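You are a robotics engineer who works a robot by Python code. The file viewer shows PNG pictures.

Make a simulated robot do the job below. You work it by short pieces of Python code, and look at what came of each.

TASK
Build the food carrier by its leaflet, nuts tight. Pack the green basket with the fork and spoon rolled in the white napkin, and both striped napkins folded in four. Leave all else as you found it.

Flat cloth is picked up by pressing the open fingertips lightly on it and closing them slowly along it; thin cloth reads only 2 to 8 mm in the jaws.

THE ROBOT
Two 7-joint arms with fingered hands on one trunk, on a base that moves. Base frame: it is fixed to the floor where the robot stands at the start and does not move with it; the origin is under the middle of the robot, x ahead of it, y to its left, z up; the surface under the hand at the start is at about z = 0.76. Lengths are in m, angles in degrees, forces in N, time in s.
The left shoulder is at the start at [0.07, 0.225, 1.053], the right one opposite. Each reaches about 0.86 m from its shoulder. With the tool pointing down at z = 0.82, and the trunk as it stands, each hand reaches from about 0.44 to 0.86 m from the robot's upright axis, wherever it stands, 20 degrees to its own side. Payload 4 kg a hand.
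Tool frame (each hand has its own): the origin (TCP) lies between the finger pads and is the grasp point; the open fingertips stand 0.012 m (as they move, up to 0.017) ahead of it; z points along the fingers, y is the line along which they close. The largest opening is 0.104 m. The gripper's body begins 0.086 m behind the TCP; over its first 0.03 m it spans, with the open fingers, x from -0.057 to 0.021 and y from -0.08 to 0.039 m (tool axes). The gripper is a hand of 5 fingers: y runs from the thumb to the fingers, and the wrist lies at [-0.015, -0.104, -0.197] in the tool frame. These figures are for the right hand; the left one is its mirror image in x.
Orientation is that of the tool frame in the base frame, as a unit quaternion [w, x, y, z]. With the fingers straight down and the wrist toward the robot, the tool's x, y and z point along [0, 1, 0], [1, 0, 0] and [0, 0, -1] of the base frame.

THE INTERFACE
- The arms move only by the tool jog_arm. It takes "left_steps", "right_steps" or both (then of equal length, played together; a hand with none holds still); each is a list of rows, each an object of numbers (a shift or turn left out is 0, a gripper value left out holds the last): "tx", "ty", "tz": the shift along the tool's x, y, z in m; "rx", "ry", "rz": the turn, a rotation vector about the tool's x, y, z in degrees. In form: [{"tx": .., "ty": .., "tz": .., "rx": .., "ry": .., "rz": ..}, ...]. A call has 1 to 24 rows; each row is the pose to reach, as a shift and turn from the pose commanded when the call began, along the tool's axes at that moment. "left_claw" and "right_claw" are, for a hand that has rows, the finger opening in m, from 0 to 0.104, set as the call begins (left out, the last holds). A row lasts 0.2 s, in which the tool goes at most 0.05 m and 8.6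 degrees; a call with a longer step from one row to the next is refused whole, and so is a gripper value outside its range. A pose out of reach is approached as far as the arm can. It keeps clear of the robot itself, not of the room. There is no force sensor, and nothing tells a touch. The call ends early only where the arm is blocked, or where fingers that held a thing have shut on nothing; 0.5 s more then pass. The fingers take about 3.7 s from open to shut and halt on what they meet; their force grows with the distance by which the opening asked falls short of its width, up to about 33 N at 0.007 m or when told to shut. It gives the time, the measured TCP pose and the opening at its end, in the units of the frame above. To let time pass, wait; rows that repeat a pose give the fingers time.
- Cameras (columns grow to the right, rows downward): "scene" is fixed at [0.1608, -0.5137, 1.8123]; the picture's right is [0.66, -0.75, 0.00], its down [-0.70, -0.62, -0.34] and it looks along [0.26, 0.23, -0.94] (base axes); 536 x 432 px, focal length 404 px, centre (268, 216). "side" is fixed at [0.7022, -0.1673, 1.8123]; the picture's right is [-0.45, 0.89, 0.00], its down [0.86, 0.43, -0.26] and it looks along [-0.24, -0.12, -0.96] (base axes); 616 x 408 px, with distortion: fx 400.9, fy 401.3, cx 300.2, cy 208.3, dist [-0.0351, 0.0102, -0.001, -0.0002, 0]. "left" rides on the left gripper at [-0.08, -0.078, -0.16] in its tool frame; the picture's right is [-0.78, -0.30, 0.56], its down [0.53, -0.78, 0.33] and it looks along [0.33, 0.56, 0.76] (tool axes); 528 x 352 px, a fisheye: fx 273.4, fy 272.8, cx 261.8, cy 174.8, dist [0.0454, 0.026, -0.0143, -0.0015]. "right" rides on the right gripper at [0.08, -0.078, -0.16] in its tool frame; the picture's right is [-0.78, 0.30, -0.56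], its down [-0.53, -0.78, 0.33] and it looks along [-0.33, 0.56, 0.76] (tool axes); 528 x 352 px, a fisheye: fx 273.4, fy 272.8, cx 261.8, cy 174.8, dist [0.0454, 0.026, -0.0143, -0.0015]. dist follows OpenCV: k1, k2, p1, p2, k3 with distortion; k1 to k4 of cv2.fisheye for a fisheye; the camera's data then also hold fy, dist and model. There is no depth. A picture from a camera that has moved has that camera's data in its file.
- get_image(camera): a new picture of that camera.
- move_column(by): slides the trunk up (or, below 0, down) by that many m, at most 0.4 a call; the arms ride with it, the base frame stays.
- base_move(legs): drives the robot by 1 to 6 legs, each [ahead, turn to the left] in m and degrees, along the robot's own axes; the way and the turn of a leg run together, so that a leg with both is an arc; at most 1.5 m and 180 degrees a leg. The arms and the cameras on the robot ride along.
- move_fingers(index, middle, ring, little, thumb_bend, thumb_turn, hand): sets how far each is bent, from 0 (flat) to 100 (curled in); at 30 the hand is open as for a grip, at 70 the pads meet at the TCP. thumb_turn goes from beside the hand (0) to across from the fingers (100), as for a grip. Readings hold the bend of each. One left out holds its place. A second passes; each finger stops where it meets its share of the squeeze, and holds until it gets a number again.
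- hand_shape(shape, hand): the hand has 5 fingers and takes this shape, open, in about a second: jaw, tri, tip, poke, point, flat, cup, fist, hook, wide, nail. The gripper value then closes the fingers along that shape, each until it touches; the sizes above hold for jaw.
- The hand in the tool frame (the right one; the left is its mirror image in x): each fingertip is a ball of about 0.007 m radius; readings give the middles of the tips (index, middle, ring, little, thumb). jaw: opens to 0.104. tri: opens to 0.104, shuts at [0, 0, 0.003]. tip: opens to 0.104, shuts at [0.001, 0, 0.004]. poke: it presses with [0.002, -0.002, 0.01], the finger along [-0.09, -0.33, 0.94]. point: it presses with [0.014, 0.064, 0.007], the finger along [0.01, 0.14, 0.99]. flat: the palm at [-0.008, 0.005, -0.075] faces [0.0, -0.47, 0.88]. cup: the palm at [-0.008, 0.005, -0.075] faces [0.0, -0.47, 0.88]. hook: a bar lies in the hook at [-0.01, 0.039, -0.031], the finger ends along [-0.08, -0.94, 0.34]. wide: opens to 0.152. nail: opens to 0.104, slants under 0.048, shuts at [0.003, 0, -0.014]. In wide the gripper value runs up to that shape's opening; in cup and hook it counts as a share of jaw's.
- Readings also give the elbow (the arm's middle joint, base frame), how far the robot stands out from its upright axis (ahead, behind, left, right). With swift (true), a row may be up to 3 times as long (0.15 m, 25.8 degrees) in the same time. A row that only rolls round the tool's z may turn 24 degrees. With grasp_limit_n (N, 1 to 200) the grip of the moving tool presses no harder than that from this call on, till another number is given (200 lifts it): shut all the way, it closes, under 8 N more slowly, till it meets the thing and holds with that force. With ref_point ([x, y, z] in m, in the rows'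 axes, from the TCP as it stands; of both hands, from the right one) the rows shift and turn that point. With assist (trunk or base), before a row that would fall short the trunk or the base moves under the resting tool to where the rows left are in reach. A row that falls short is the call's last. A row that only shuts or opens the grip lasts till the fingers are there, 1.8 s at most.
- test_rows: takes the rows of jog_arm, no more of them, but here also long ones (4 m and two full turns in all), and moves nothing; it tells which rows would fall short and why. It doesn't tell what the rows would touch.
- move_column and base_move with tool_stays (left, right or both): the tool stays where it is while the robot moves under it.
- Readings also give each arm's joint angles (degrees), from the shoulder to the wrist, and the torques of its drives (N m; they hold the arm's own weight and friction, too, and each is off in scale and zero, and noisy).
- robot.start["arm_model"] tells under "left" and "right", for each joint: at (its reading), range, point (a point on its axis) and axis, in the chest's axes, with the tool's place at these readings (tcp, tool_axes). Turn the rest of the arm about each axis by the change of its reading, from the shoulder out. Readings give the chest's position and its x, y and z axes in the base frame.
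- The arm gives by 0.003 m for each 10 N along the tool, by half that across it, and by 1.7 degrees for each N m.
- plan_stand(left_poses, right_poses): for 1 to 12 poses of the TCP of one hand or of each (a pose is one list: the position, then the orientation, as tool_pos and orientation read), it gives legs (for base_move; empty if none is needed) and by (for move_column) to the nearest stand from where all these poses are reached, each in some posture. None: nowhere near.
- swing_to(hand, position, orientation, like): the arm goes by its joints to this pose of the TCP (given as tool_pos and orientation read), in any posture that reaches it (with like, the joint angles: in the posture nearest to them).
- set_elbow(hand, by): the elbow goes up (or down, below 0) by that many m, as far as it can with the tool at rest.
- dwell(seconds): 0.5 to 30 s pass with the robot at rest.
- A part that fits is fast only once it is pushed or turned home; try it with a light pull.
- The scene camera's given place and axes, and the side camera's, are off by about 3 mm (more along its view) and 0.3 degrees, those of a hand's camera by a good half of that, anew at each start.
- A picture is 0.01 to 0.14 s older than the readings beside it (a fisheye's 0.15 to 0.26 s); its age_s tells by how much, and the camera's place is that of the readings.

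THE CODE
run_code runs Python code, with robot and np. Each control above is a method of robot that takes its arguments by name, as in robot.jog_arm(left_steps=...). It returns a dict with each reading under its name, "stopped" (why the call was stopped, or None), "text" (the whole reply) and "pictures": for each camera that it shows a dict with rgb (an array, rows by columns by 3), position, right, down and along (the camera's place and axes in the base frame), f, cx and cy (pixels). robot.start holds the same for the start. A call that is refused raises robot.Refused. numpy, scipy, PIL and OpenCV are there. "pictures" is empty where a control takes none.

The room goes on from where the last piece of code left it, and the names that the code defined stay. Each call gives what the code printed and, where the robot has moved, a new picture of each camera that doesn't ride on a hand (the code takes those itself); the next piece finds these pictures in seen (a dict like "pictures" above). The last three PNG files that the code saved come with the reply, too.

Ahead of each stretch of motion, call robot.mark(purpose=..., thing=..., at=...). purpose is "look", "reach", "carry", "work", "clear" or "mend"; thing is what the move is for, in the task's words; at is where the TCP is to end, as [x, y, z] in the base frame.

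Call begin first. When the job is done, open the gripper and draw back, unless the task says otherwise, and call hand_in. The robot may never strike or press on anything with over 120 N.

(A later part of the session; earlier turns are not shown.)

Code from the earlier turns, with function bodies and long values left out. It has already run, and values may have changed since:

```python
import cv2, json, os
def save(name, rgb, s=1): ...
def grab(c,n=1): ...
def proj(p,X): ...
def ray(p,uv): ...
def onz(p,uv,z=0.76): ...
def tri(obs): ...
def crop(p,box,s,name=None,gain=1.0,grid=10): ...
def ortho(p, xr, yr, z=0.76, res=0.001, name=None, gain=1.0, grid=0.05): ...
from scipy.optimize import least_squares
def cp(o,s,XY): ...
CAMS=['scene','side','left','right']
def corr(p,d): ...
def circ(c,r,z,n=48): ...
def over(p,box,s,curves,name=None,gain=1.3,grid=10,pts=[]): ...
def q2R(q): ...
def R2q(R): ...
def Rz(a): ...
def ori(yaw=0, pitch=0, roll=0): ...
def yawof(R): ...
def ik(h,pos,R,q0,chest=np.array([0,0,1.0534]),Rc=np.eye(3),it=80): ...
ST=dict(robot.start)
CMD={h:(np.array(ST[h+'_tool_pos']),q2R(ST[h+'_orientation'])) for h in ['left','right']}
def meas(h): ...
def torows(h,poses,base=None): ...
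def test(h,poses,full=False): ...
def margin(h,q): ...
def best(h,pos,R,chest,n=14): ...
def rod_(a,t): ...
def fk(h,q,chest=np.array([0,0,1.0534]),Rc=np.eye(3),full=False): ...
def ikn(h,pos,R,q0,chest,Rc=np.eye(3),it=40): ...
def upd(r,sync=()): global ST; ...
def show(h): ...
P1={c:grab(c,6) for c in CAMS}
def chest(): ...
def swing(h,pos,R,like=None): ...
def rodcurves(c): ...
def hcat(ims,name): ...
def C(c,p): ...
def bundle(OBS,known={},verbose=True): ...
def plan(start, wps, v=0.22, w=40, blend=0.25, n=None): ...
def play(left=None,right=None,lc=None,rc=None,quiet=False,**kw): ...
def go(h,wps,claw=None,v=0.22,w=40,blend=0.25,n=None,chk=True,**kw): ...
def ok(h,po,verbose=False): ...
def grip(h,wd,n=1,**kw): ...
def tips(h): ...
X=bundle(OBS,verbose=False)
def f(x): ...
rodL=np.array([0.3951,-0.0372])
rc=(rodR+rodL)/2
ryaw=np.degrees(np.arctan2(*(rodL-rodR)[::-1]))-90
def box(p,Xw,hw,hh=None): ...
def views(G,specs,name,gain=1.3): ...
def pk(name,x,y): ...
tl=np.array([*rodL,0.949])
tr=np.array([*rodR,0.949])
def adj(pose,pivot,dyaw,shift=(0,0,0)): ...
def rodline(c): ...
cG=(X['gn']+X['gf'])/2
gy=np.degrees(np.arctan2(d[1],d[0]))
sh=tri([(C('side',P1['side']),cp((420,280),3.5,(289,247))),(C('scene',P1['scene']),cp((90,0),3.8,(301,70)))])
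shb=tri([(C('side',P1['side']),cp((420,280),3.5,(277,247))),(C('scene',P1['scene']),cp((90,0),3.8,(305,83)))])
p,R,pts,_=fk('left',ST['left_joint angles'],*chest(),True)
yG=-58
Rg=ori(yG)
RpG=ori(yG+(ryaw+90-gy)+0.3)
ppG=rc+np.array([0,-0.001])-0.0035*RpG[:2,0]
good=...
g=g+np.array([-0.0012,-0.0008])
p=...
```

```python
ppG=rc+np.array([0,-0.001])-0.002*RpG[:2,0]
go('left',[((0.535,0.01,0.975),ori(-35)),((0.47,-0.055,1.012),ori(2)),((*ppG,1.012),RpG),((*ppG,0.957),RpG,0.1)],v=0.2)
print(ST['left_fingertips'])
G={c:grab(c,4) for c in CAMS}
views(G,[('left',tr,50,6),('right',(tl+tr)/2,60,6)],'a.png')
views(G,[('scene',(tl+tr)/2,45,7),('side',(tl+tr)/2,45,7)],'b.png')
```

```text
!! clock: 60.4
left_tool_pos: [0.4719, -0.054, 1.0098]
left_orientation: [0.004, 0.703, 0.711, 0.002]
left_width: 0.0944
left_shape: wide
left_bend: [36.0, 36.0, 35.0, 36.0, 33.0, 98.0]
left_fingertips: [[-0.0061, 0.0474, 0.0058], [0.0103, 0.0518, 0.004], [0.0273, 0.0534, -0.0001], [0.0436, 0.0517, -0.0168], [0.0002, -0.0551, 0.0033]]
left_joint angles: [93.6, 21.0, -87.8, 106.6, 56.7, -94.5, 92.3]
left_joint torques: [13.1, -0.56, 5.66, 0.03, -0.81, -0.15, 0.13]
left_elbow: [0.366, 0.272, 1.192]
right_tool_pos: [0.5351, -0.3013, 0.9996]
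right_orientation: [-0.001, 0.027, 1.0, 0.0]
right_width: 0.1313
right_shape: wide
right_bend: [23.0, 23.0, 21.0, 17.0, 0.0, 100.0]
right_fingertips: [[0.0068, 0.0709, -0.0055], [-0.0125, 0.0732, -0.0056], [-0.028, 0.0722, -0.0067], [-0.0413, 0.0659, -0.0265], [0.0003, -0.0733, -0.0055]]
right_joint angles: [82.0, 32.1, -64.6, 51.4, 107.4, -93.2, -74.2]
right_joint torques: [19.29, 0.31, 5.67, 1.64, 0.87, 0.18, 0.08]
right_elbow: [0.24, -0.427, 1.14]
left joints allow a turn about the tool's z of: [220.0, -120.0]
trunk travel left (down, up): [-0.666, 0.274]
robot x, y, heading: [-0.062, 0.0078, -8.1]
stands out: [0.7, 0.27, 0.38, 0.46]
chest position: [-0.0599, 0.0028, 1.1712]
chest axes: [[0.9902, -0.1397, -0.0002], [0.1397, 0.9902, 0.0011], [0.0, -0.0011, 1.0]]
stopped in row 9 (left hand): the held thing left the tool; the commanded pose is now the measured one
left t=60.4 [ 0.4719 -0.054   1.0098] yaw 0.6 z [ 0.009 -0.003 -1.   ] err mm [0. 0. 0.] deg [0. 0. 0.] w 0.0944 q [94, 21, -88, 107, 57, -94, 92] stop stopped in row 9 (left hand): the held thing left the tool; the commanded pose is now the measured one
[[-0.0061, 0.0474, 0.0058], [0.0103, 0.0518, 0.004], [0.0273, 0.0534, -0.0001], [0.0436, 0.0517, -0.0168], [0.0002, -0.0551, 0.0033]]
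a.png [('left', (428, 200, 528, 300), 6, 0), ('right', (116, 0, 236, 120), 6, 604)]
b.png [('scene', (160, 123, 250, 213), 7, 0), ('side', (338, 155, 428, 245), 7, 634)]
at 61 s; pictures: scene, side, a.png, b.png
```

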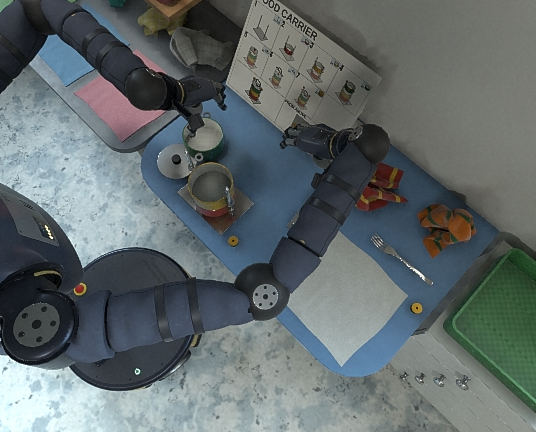

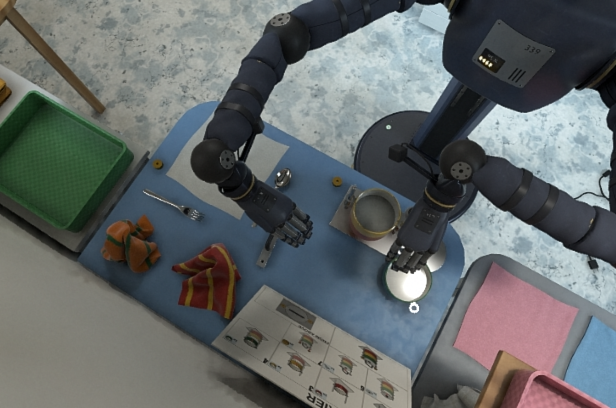

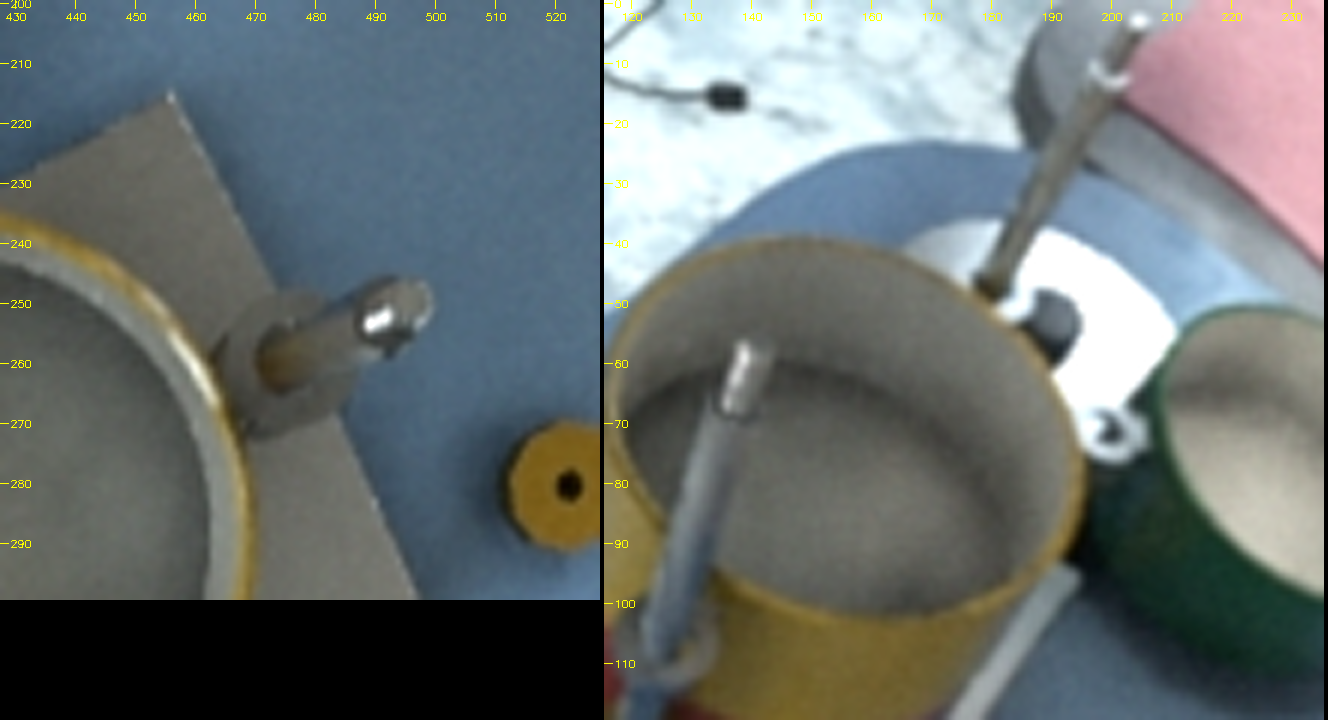

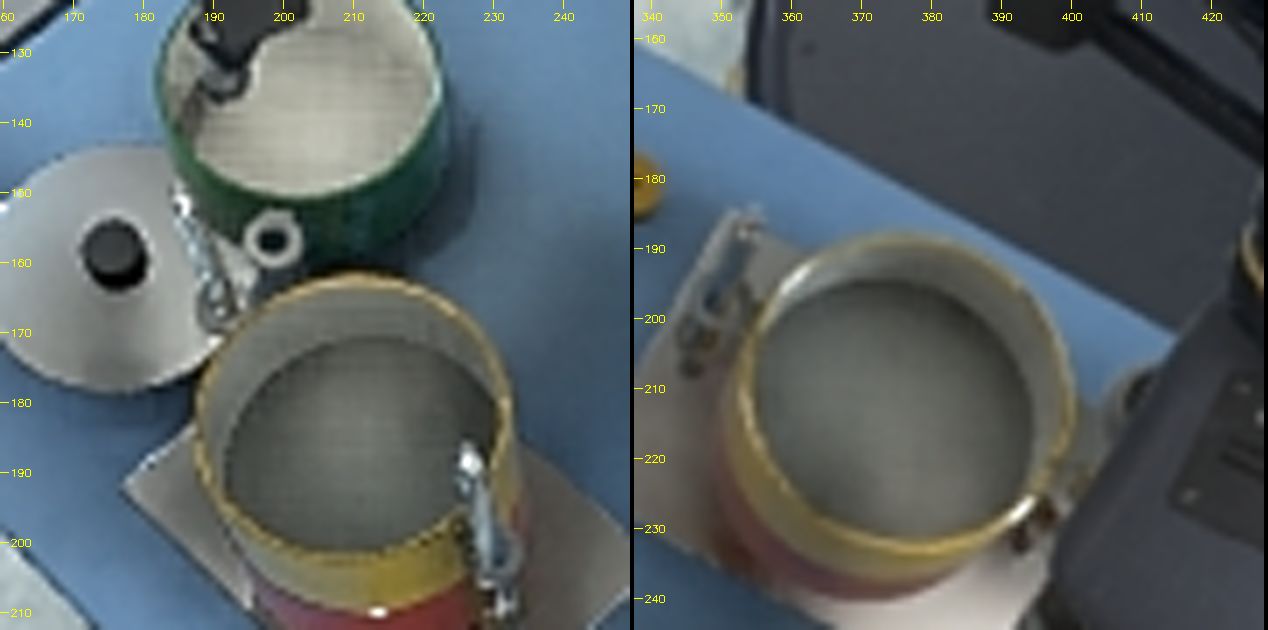

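```python
G={c:grab(c,6) for c in CAMS}
c0=np.array([0.50,0.04,0.79])
views(G,[('right',c0,60,6),('scene',c0,40,8)],'a.png')
views(G,[('side',c0,40,8),('left',c0,100,3.5)],'b.png')
```

```text
a.png [('right', (170, 21, 290, 141), 6, 0), ('scene', (163, 97, 243, 177), 8, 724)]
b.png [('side', (367, 240, 447, 320), 8, 0), ('left', (190, 152, 390, 352), 3.5, 644)]
at 61 s; pictures: a.png, b.png
```

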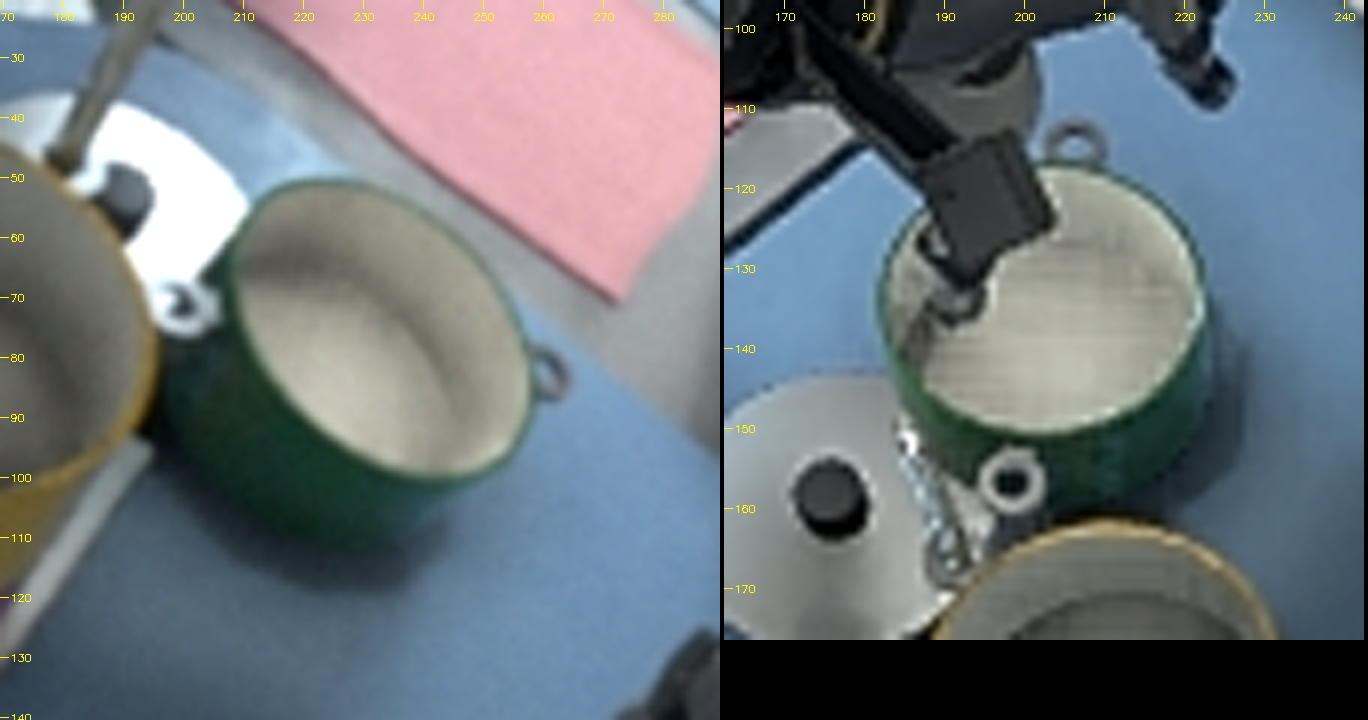

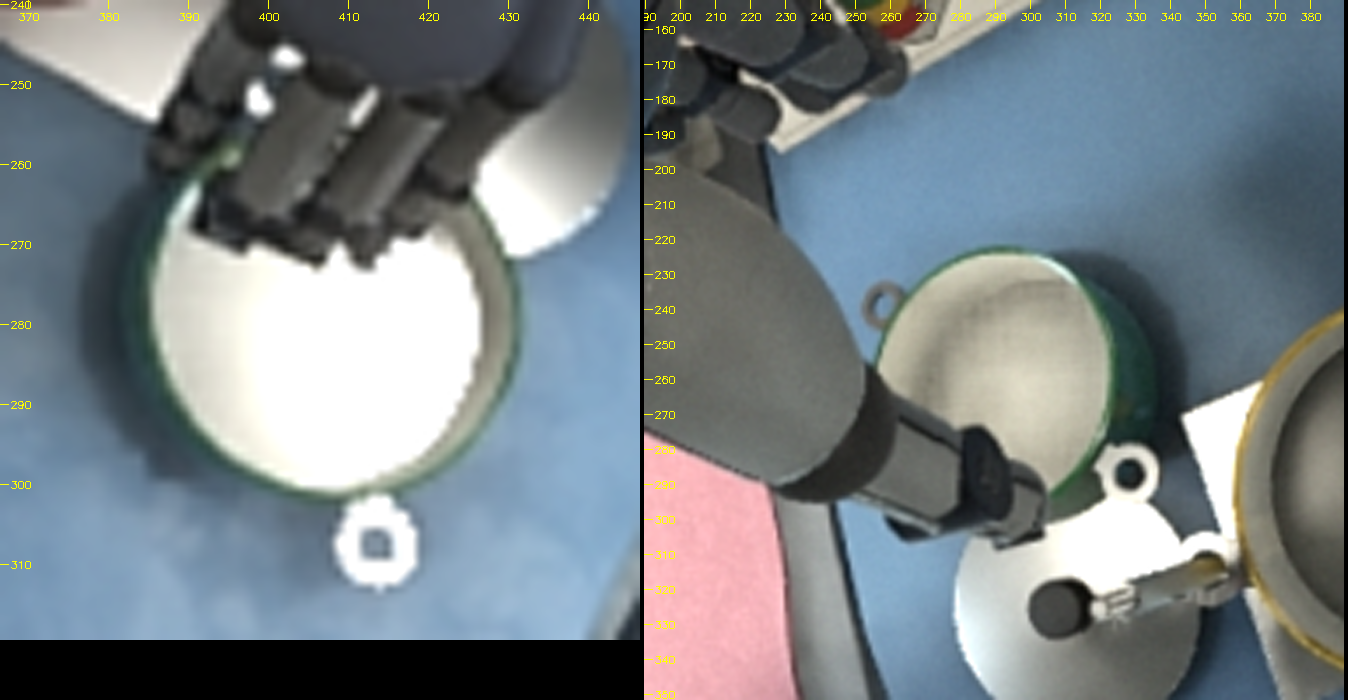

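```python
e1=tri([pk('a.png',183,301),pk('a.png',1012,480),pk('b.png',1129,474)]); e2=tri([pk('a.png',541,373),pk('a.png',1075,144),pk('b.png',377,544),pk('b.png',886,305)])
print(e1,e2); cG=(e1[0]+e2[0])/2; d=e2[0]-e1[0]; gy=np.degrees(np.arctan2(d[1],d[0])); print(cG,gy,np.linalg.norm(d))
cur=[circ(cG,0.0575,0.811),circ(cG,0.056,0.761),circ(X['knob'],0.057,0.765),circ(X['knob'],0.012,0.781)]
views(G,[('right',c0,60,5,cur),('scene',c0,40,7,cur)],'a.png')
views(G,[('side',c0,40,7,cur),('left',c0,100,3,cur)],'b.png')
```

```text
(array([ 0.4394, -0.0097,  0.8163]), [0.73, 0.53, 1.5]) (array([0.5566, 0.0783, 0.8007]), [0.82, 0.81, 0.34, 1.74])
[0.498  0.0343 0.8085] 36.88713114444496 0.1472840827066499
a.png [('right', (170, 21, 290, 141), 5, 0), ('scene', (163, 97, 243, 177), 7, 604)]
b.png [('side', (367, 240, 447, 320), 7, 0), ('left', (190, 152, 390, 352), 3, 564)]
at 61 s; pictures: a.png, b.png
```

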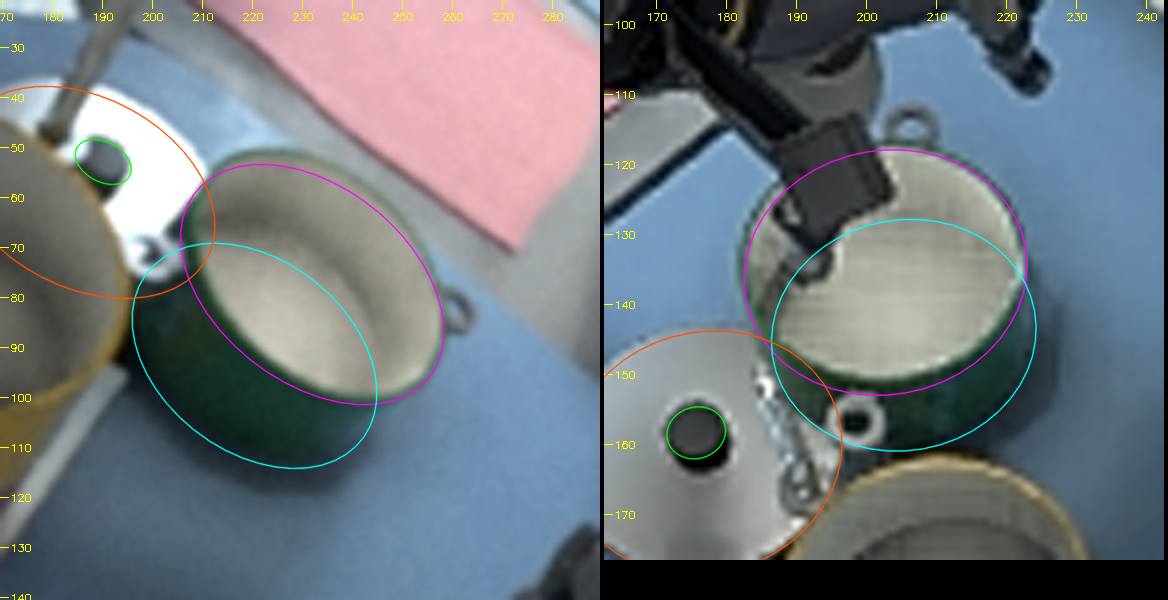

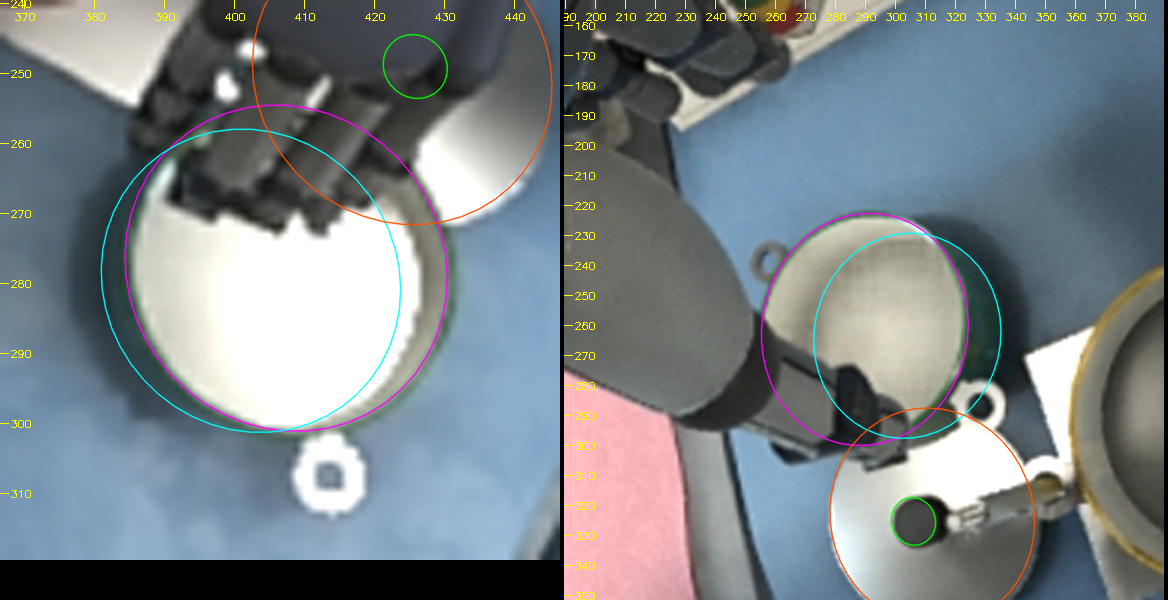

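```python
def rimpts(q,cen,nrm,r=0.0563,col='g',n=40):
    # darkest/most coloured spot across the rim, along radial lines
    a=np.cross(nrm,[0,1,0]); a/=np.linalg.norm(a); b=np.cross(nrm,a); im=q['rgb'].astype(np.float32); out=[]
    for t in np.linspace(0,2*np.pi,n,endpoint=False):
        rr=np.linspace(r-0.012,r+0.006,37); pts=cen+np.outer(rr,np.cos(t)*a+np.sin(t)*b); uv=proj(q,pts).astype(np.float32)
        if uv.min()<1 or uv[:,0].max()>im.shape[1]-2 or uv[:,1].max()>im.shape[0]-2: continue
        c=cv2.remap(im,uv[:,:1],uv[:,1:],cv2.INTER_LINEAR)[:,0]
        Rr=c[:,0]
        if Rr[:4].mean()<95 or (c[:,1]-c[:,0]).max()<14 or abs(c[:4,2].mean()-Rr[:4].mean())>35: continue
        thr=(Rr[:4].mean()+Rr.min())/2
        if Rr[:4].mean()-Rr.min()<40: continue
        k=np.argmax(Rr<thr); 
        if k==0: continue
        fr=(Rr[k-1]-thr)/(Rr[k-1]-Rr[k]); out.append(uv[k-1]+fr*(uv[k]-uv[k-1]))
    return out
def fittin(G,cen,nrm,cams,eyes=[],yaw=0,it=3):
    x=np.array([*cen,nrm[0],nrm[1],0.054,np.radians(yaw)])
    def fr(x):
        n=np.array([x[3],x[4],np.sqrt(1-x[3]**2-x[4]**2)]); e=np.array([np.cos(x[6]),np.sin(x[6]),0]); e-=n*(e@n); return x[:3],n,e/np.linalg.norm(e)
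    for _ in range(it):
        c_,n_,e_=fr(x); D=[(C(c,G[c]),rimpts(C(c,G[c]),c_,n_)) for c in cams]
        D=[(q,np.array([ray(q,uv) for uv in U])) for q,U in D if len(U)]
        def f(x):
            c_,n_,e_=fr(x); r=[]
            for q,d in D:
                t=((c_-q['position'])@n_)/(d@n_); r.append(1000*(np.linalg.norm(q['position']+d*t[:,None]-c_,axis=1)-x[5]))
            for sg,(q,uv) in eyes:
                E=c_+sg*0.072*e_-0.008*n_; d=ray(q,uv); v=E-q['position']; r.append(2000*(v-d*(v@d)))
            r.append([(x[5]-0.054)*1000])
            return np.concatenate(r)
        s=least_squares(f,x,loss='soft_l1',x_scale=[.001]*3+[.01,.01,.001,.01]); x=s.x
    print('n pts',[len(d) for q,d in D],'rms',np.sqrt(np.mean(s.fun**2)),'r',x[5])
    return fr(x)
views(G,[('right',c0,60,6),('scene',c0,40,8)],'a.png'); views(G,[('side',c0,40,8),('left',c0,100,3.5)],'b.png')
eyes=[(-1,pk('a.png',183,301)),(-1,pk('a.png',1012,480)),(-1,pk('b.png',1129,474)),(1,pk('a.png',541,373)),(1,pk('a.png',1075,144)),(1,pk('b.png',377,544)),(1,pk('b.png',886,305))]
cT,nT,eT=fittin(G,cG+[0,0,0.008],[0.08,0.06,1],CAMS,eyes,37); print(cT,nT,eT,np.degrees(np.arccos(nT[2])),np.degrees(np.arctan2(eT[1],eT[0])))
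def ring3(c,n,r):
    a=np.cross(n,[0,1,0]); a/=np.linalg.norm(a); b=np.cross(n,a); t=np.linspace(0,2*np.pi,49); return c+r*(np.outer(np.cos(t),a)+np.outer(np.sin(t),b))
cur=[ring3(cT,nT,0.0565),ring3(cT-0.05*nT,nT,0.0565),ring3(cT+0.072*eT-0.008*nT,nT,0.0065),ring3(cT-0.072*eT-0.008*nT,nT,0.0065)]
print(cur[1][:,2].min(),cur[1][:,2].max())
views(G,[('right',c0,50,5,cur),('scene',c0,35,7,cur),('left',c0,70,3.5,cur)],'a.png'); os.remove('b.png')
```

```text
a.png [('right', (170, 21, 290, 141), 6, 0), ('scene', (163, 97, 243, 177), 8, 724)]
b.png [('side', (367, 240, 447, 320), 8, 0), ('left', (190, 152, 390, 352), 3.5, 644)]
n pts [26, 23, 25, 21] rms 2.316011505609489 r 0.054616180916803043
[0.4984 0.0322 0.817 ] [ 0.0848 -0.0079  0.9964] [ 0.8066  0.5877 -0.064 ] 4.886255027929102 36.07636517932488
0.7623856602291039 0.7720036870201288
a.png [('right', (180, 31, 280, 131), 5, 0), ('scene', (168, 102, 238, 172), 7, 504), ('left', (220, 192, 360, 332), 3.5, 998)]
at 61 s; pictures: a.png
```

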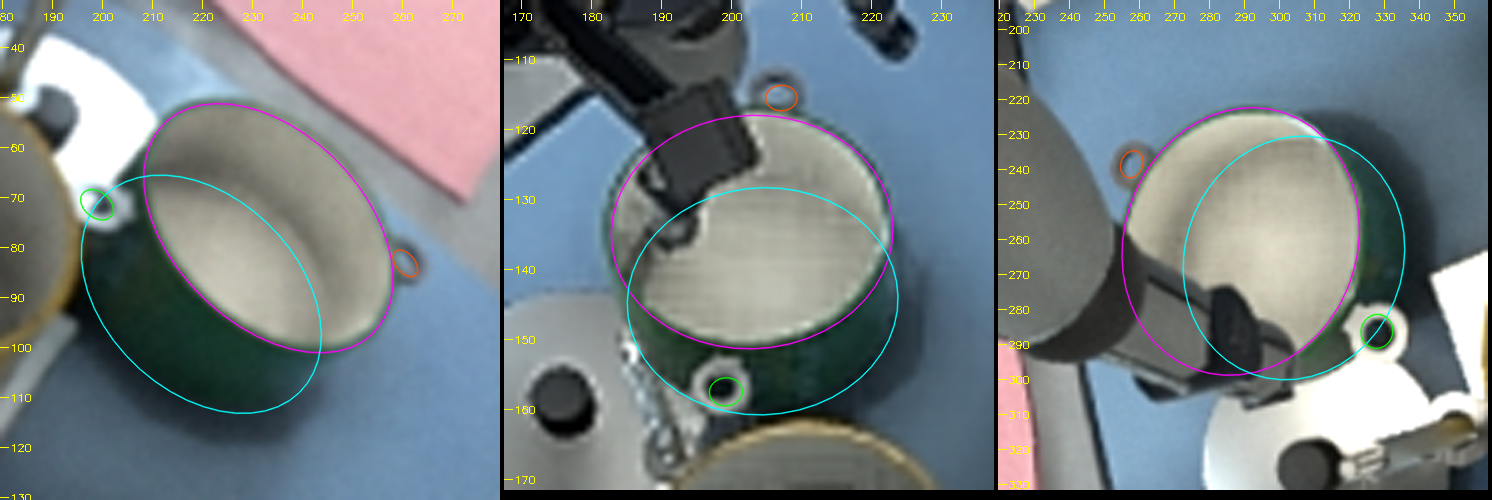

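```python
u=np.cross(eT,nT); Rg=np.stack([np.cross(u,-nT),u,-nT],1); gp=cT+0.0558*u-0.011*nT; print(gp,yawof(Rg),np.linalg.det(Rg))
robot.mark(purpose='mend',thing='green tin of the food carrier',at=gp.tolist())
upd(robot.hand_shape(shape='tri',hand='left')); print(ST['left_fingertips'])
go('left',[((0.525,-0.02,0.97),ori(-30)),(gp+0.08*nT,Rg),(gp+0.035*nT,Rg,0.1)],claw=0.04,v=0.15)
print(ST['left_fingertips'])
p=grab('left',3)
over(C('left',p),(168,100,448,352),3,[ring3(cT,nT,0.0565)],'a.png',pts=[t-0.024*nT for t in tips('left')])
```

```text
[ 0.5301 -0.0128  0.8029] -54.13049821118123 0.9999999999999999
[[-0.0083, 0.0594, 0.0031], [0.0088, 0.0596, 0.0042], [0.0251, -0.0073, -0.0518], [0.0355, -0.0078, -0.0549], [-0.0001, -0.0581, 0.0014]]
left t=64.4 [ 0.5331 -0.012   0.8374] yaw -54.2 z [-0.084  0.006 -0.996] err mm [ 0.   1.1 -0.4] deg [-0.1 -0.  -0. ] w 0.0398 q [76, 33, -92, 85, 77, -45, 10] stop None
[[-0.0081, 0.0274, 0.0039], [0.0092, 0.0263, 0.0036], [0.026, -0.0068, -0.0556], [0.0358, -0.0082, -0.0613], [-0.0005, -0.0277, 0.0034]]
at 64 s; pictures: scene, side, a.png
```

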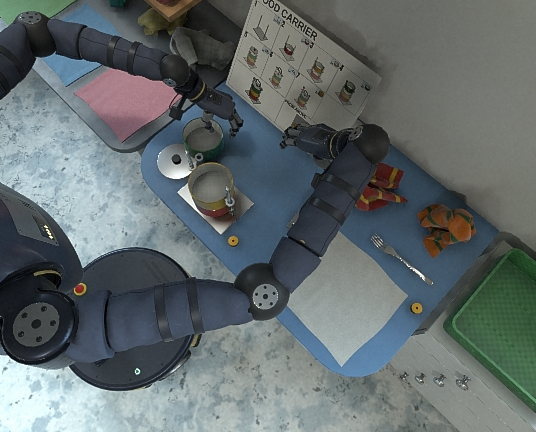

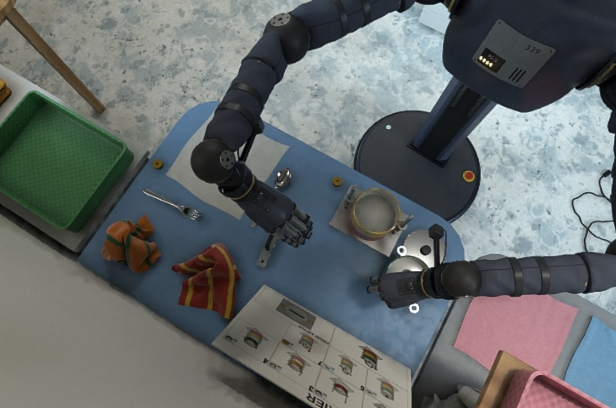

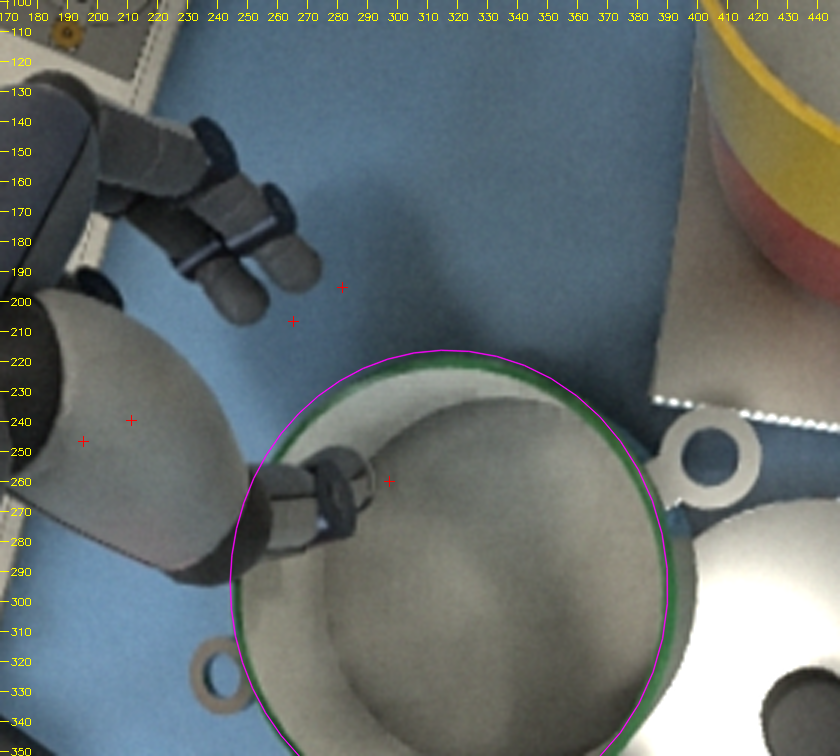

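```python
gp=gp-0.001*u-0.001*Rg[:,0]-0.002*nT
go('left',[(gp,Rg)],v=0.07,claw=0.03)
grip('left',0.0,2,grasp_limit_n=200)
print(ST['left_fingertips'])
robot.mark(purpose='carry',thing='green tin of the food carrier',at=[0.447,-0.112,0.905])
Rl=ori(-54)
go('left',[(gp+[0.002,0,0.02],Rg),(gp+[0.008,-0.003,0.05],Rl)],v=0.08)
print(ST['left_fingertips'])
G={c:grab(c,4) for c in CAMS}
c0=meas('left')[0]-0.056*Rl[:,1]
views(G,[('right',c0,50,5),('scene',c0,35,7),('left',c0,100,3)],'a.png')
```

```text
left t=65.7 [ 0.5288 -0.0115  0.8007] yaw -54.2 z [-0.082  0.007 -0.997] err mm [ 0.3  1.1 -0.3] deg [-0.1 -0.2 -0.1] w 0.0263 q [72, 32, -93, 83, 74, -42, 10] stop None
left t=67.4 [ 0.5288 -0.0115  0.8005] yaw -54.2 z [-0.084  0.006 -0.996] err mm [ 0.3  1.1 -0.5] deg [-0.1 -0.  -0. ] w 0.0 q [72, 32, -93, 83, 74, -42, 10] stop None
[[-0.0095, 0.0012, 0.0045], [0.0079, 0.0046, 0.0025], [0.0246, -0.0071, -0.0594], [0.0357, -0.0077, -0.0656], [0.0007, -0.0065, 0.0027]]
left t=68.8 [ 0.5373 -0.0145  0.8513] yaw -54.0 z [ 0.003 -0.001 -1.   ] err mm [0.8 1.1 0.3] deg [-0.1 -0.1  0. ] w 0.0 q [77, 34, -92, 89, 70, -44, 15] stop None
[[-0.0104, 0.0023, 0.0043], [0.0084, 0.0042, 0.0045], [0.0247, -0.0052, -0.0653], [0.0369, -0.005, -0.0709], [0.0002, -0.0067, 0.0029]]
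a.png [('right', (196, 16, 296, 116), 5, 0), ('scene', (168, 91, 238, 161), 7, 504), ('left', (193, 152, 393, 352), 3, 998)]
at 69 s; pictures: scene, side, a.png
```

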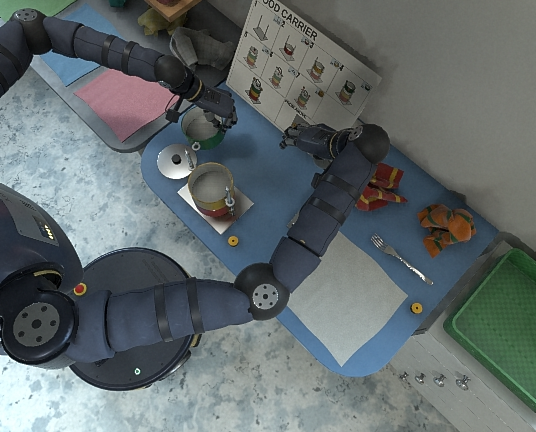

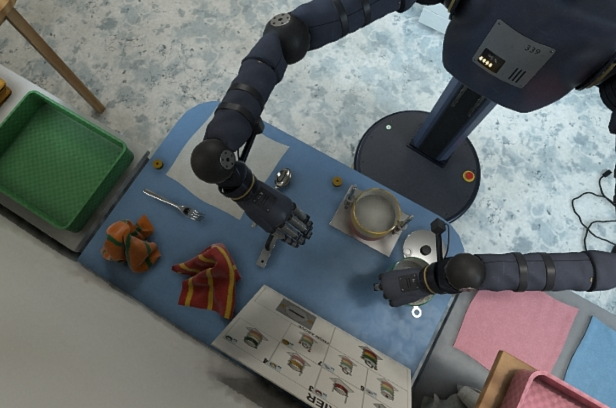

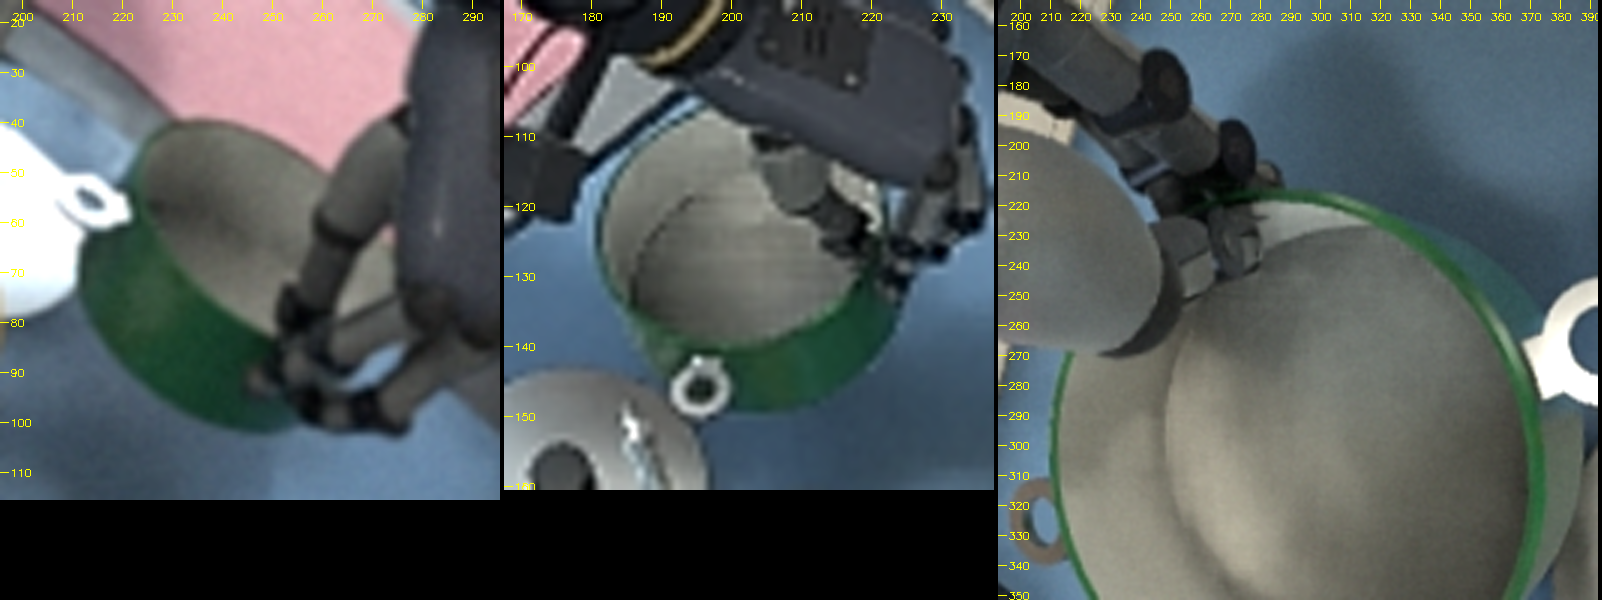

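```python
hcat([crop(G['left'],(180,190,440,352),4.5,gain=1.3),crop(G['side'],(385,255,445,325),7,gain=1.2)],'b.png')
```

```text
at 69 s; pictures: b.png
```

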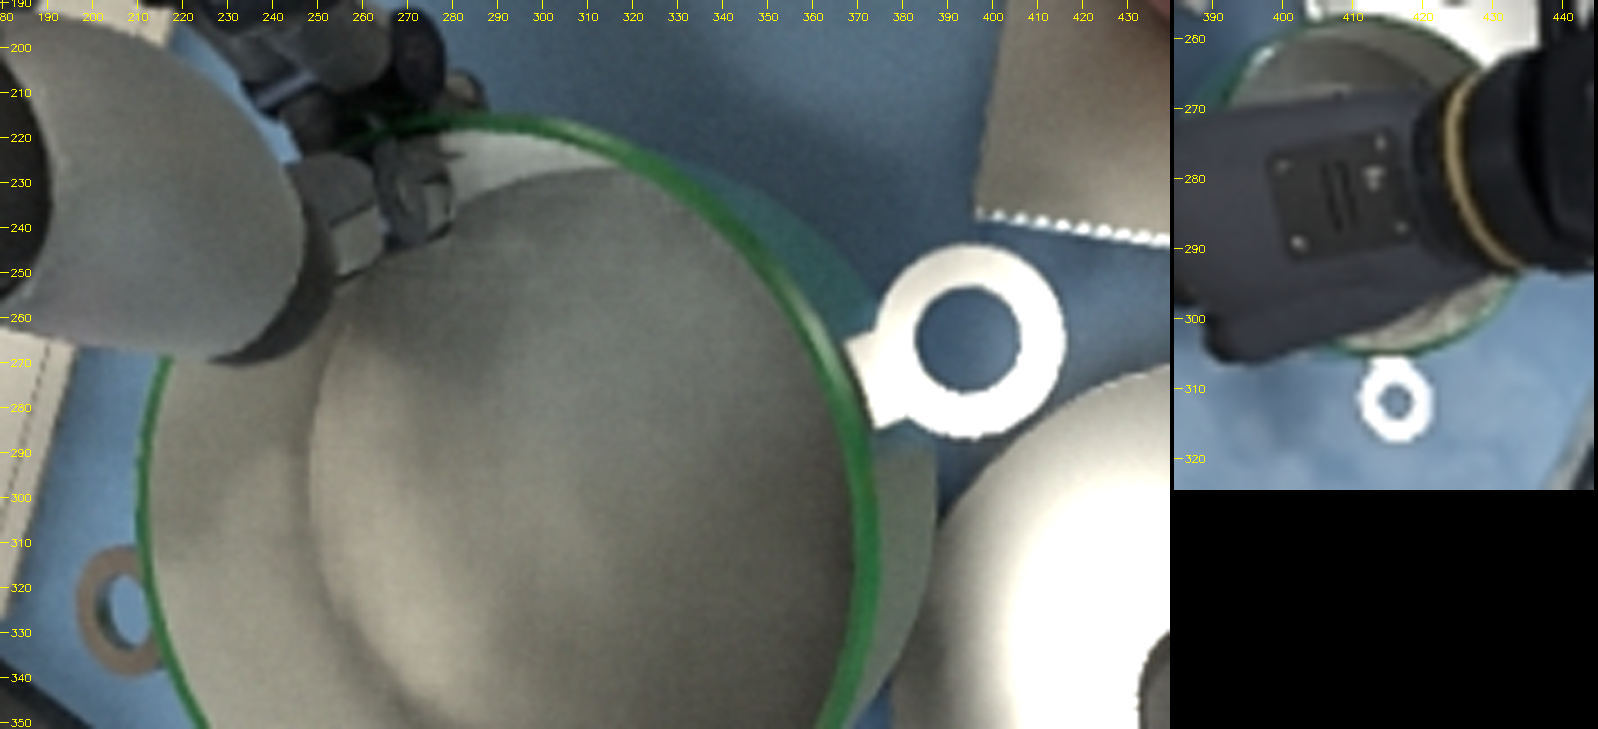

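```python
ql=C('left',G['left']); L=lambda x,y:(ql,cp((180,190),4.5,(x,y)))
eyes=[(-1,L(969,339)),(1,L(126,609)),(1,(C('side',G['side']),cp((385,255),7,(1396-1174,401)))),(-1,pk('a.png',87,198)),(-1,pk('a.png',701,388))]
rim=[L(*v) for v in [(137,500),(150,400),(170,660),(200,720),(470,112),(600,130),(720,192),(815,295),(862,410),(880,530),(870,640),(843,715)]]+[pk('a.png',*v) for v in [(595,230),(630,305),(690,348),(760,350),(830,325),(630,150),(135,185),(195,118),(280,137),(165,265),(225,322)]]
def fitman(x0,rim,eyes):
    def fr(x):
        n=np.array([x[3],x[4],np.sqrt(1-x[3]**2-x[4]**2)]); e=np.array([np.cos(x[6]),np.sin(x[6]),0]); e-=n*(e@n); return x[:3],n,e/np.linalg.norm(e)
    def f(x):
        c_,n_,e_=fr(x); r=[]
        for q,uv in rim:
            d=ray(q,uv); t=((c_-q['position'])@n_)/(d@n_); r.append([1000*(np.linalg.norm(q['position']+d*t-c_)-x[5])*(1 if q is ql else 0.5)])
        for sg,(q,uv) in eyes:
            E=c_+sg*0.072*e_-0.008*n_; d=ray(q,uv); v=E-q['position']; r.append((2000 if q is ql else 700)*(v-d*(v@d)))
        return np.concatenate(r)
    s=least_squares(f,x0,loss='soft_l1',x_scale=[.001]*3+[.01,.01,.001,.01]); print(np.round(s.fun,1),s.x[5]); return fr(s.x)
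cT,nT,eT=fitman([*(c0+[0,0,0.012]),0,0,0.057,np.radians(36)],rim,eyes)
pm,Rm=meas('left'); print(Rm.T@(cT-pm),Rm.T@nT,Rm.T@eT)
Ttin=np.stack([eT,np.cross(nT,eT),nT],1); Rrel=Ttin.T@Rm; prel=Ttin.T@(pm-(cT-0.008*nT))
def handfor(cen,z,yaw):
    T=Rz(yaw); return np.array([*cen,z])+T@prel,T@Rrel
hp,hR=handfor(rc,0.965,ryaw+90); print(hp,yawof(hR),hR[:,2])
```

```text
[ 0.7  0.7 -1.1 -1.9 -0.5 -0.5  0.2  0.7  0.2  0.1  0.1 -0.3  0.  -1.4  0.2 -0.1  0.3  0.5  0.  -0.2  0.3  0.7  0.1 -0.   0.1 -0.  -0.  -0.  -0.1 -0.7 -1.6
 -0.3  1.  -0.2 -0.3 -0.7 -0.7 -0.6] 0.058160952995915775
[ 0.0065 -0.059  -0.0088] [ 0.0244 -0.0127 -0.9996] [0.9955 0.0916 0.0231]
[ 0.4507 -0.1132  0.9633] 2.4408884357883607 [-0.0138  0.0238 -0.9996]
at 69 s; pictures: none, as the robot has not moved
```

```python
hp,hR=handfor(rc+[0,-0.001],0.965,ryaw+90)
go('left',[((0.54,-0.02,1.0),ori(-42)),((0.50,-0.07,1.016),ori(-18)),((hp[0],hp[1],1.016),hR),(hp,hR,0.08)],v=0.17)
print(ST['left_fingertips'])
G={c:grab(c,4) for c in CAMS}
views(G,[('left',tr,50,6),('left',tl,40,6),('right',(tl+tr)/2,50,5)],'a.png')
views(G,[('scene',(tl+tr)/2,45,7),('side',(tl+tr)/2,45,7)],'b.png')
```

```text
left t=72.3 [ 0.4508 -0.113   0.9629] yaw 2.4 z [-0.015  0.028 -1.   ] err mm [ 0.1  1.2 -0.4] deg [ 0.2  0.1 -0. ] w 0.0 q [92, 9, -93, 99, 56, -94, 99] stop None
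[[-0.0104, 0.0023, 0.0043], [0.0084, 0.0042, 0.0045], [0.0255, -0.0038, -0.0656], [0.0369, -0.005, -0.0709], [0.0002, -0.0067, 0.0029]]
a.png [('left', (349, 215, 449, 315), 6, 0), ('left', (182, 272, 262, 352), 6, 604), ('right', (126, 0, 226, 100), 5, 1088)]
b.png [('scene', (160, 123, 250, 213), 7, 0), ('side', (338, 155, 428, 245), 7, 634)]
at 72 s; pictures: scene, side, a.png, b.png
```

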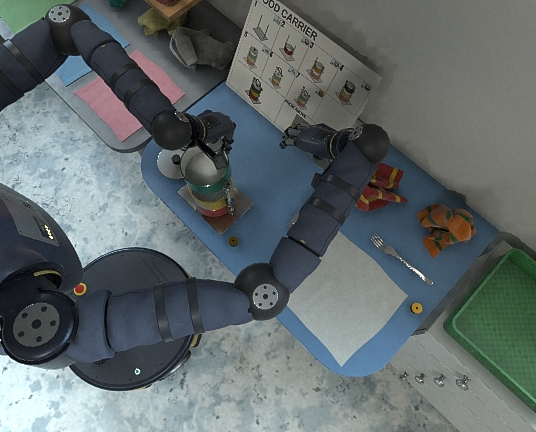

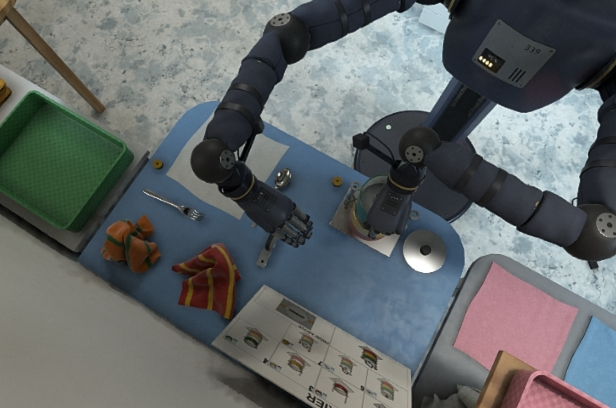

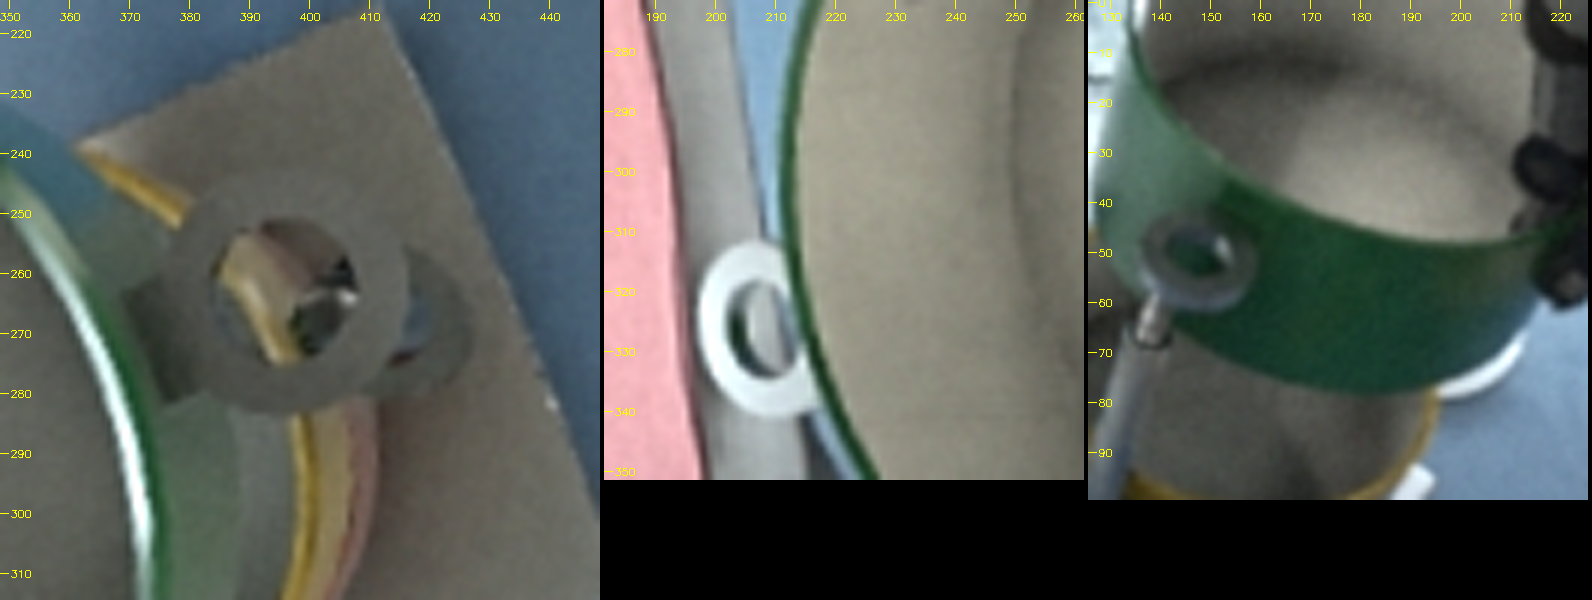

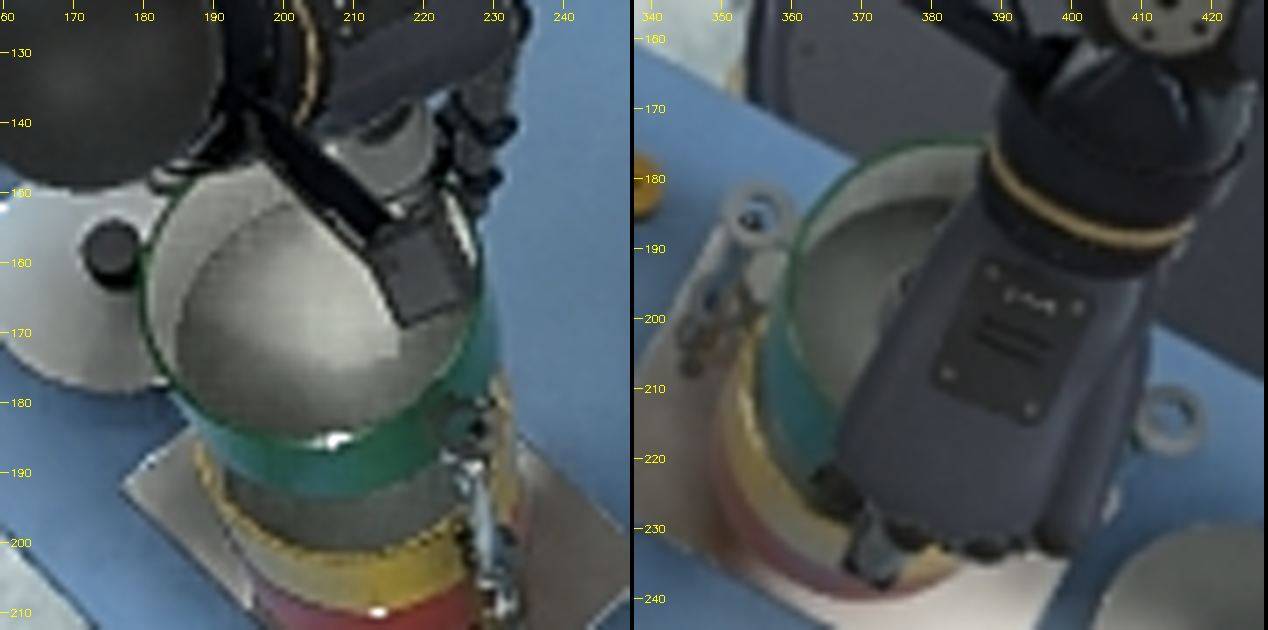

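```python
e=onz(*pk('a.png',287,290),0.964); t=onz(*pk('a.png',322,322),0.949); print(e,t,(e-t)*1000)
dx=t-e
p1,R1=adj(CMD['left'],rodL,np.degrees(dx[0]/0.144),(0,np.clip(dx[1],-0.0015,0.0015),0))
go('left',[(p1-[0,0,0.003],R1,0.02),((p1[0],p1[1],0.922),R1,0.04)])
G={c:grab(c,3) for c in CAMS}
views(G,[('left',tr-[0,0,0.02],45,5),('left',tl-[0,0,0.02],40,5),('right',(tl+tr)/2-[0,0,0.02],60,4)],'a.png')
```

```text
[ 0.389  -0.1825  0.964 ] [ 0.3857 -0.1826  0.949 ] [ 3.3262  0.0957 15.    ]
left t=74.0 [ 0.4491 -0.1144  0.9218] yaw 1.1 z [-0.012  0.028 -1.   ] err mm [ 0.2  1.1 -0.2] deg [ 0.2 -0.1  0. ] w 0.0 q [88, 9, -96, 99, 51, -92, 100] stop None
a.png [('left', (346, 215, 436, 305), 5, 0), ('left', (162, 272, 242, 352), 5, 454), ('right', (110, 0, 230, 120), 4, 858)]
at 74 s; pictures: scene, side, a.png
```

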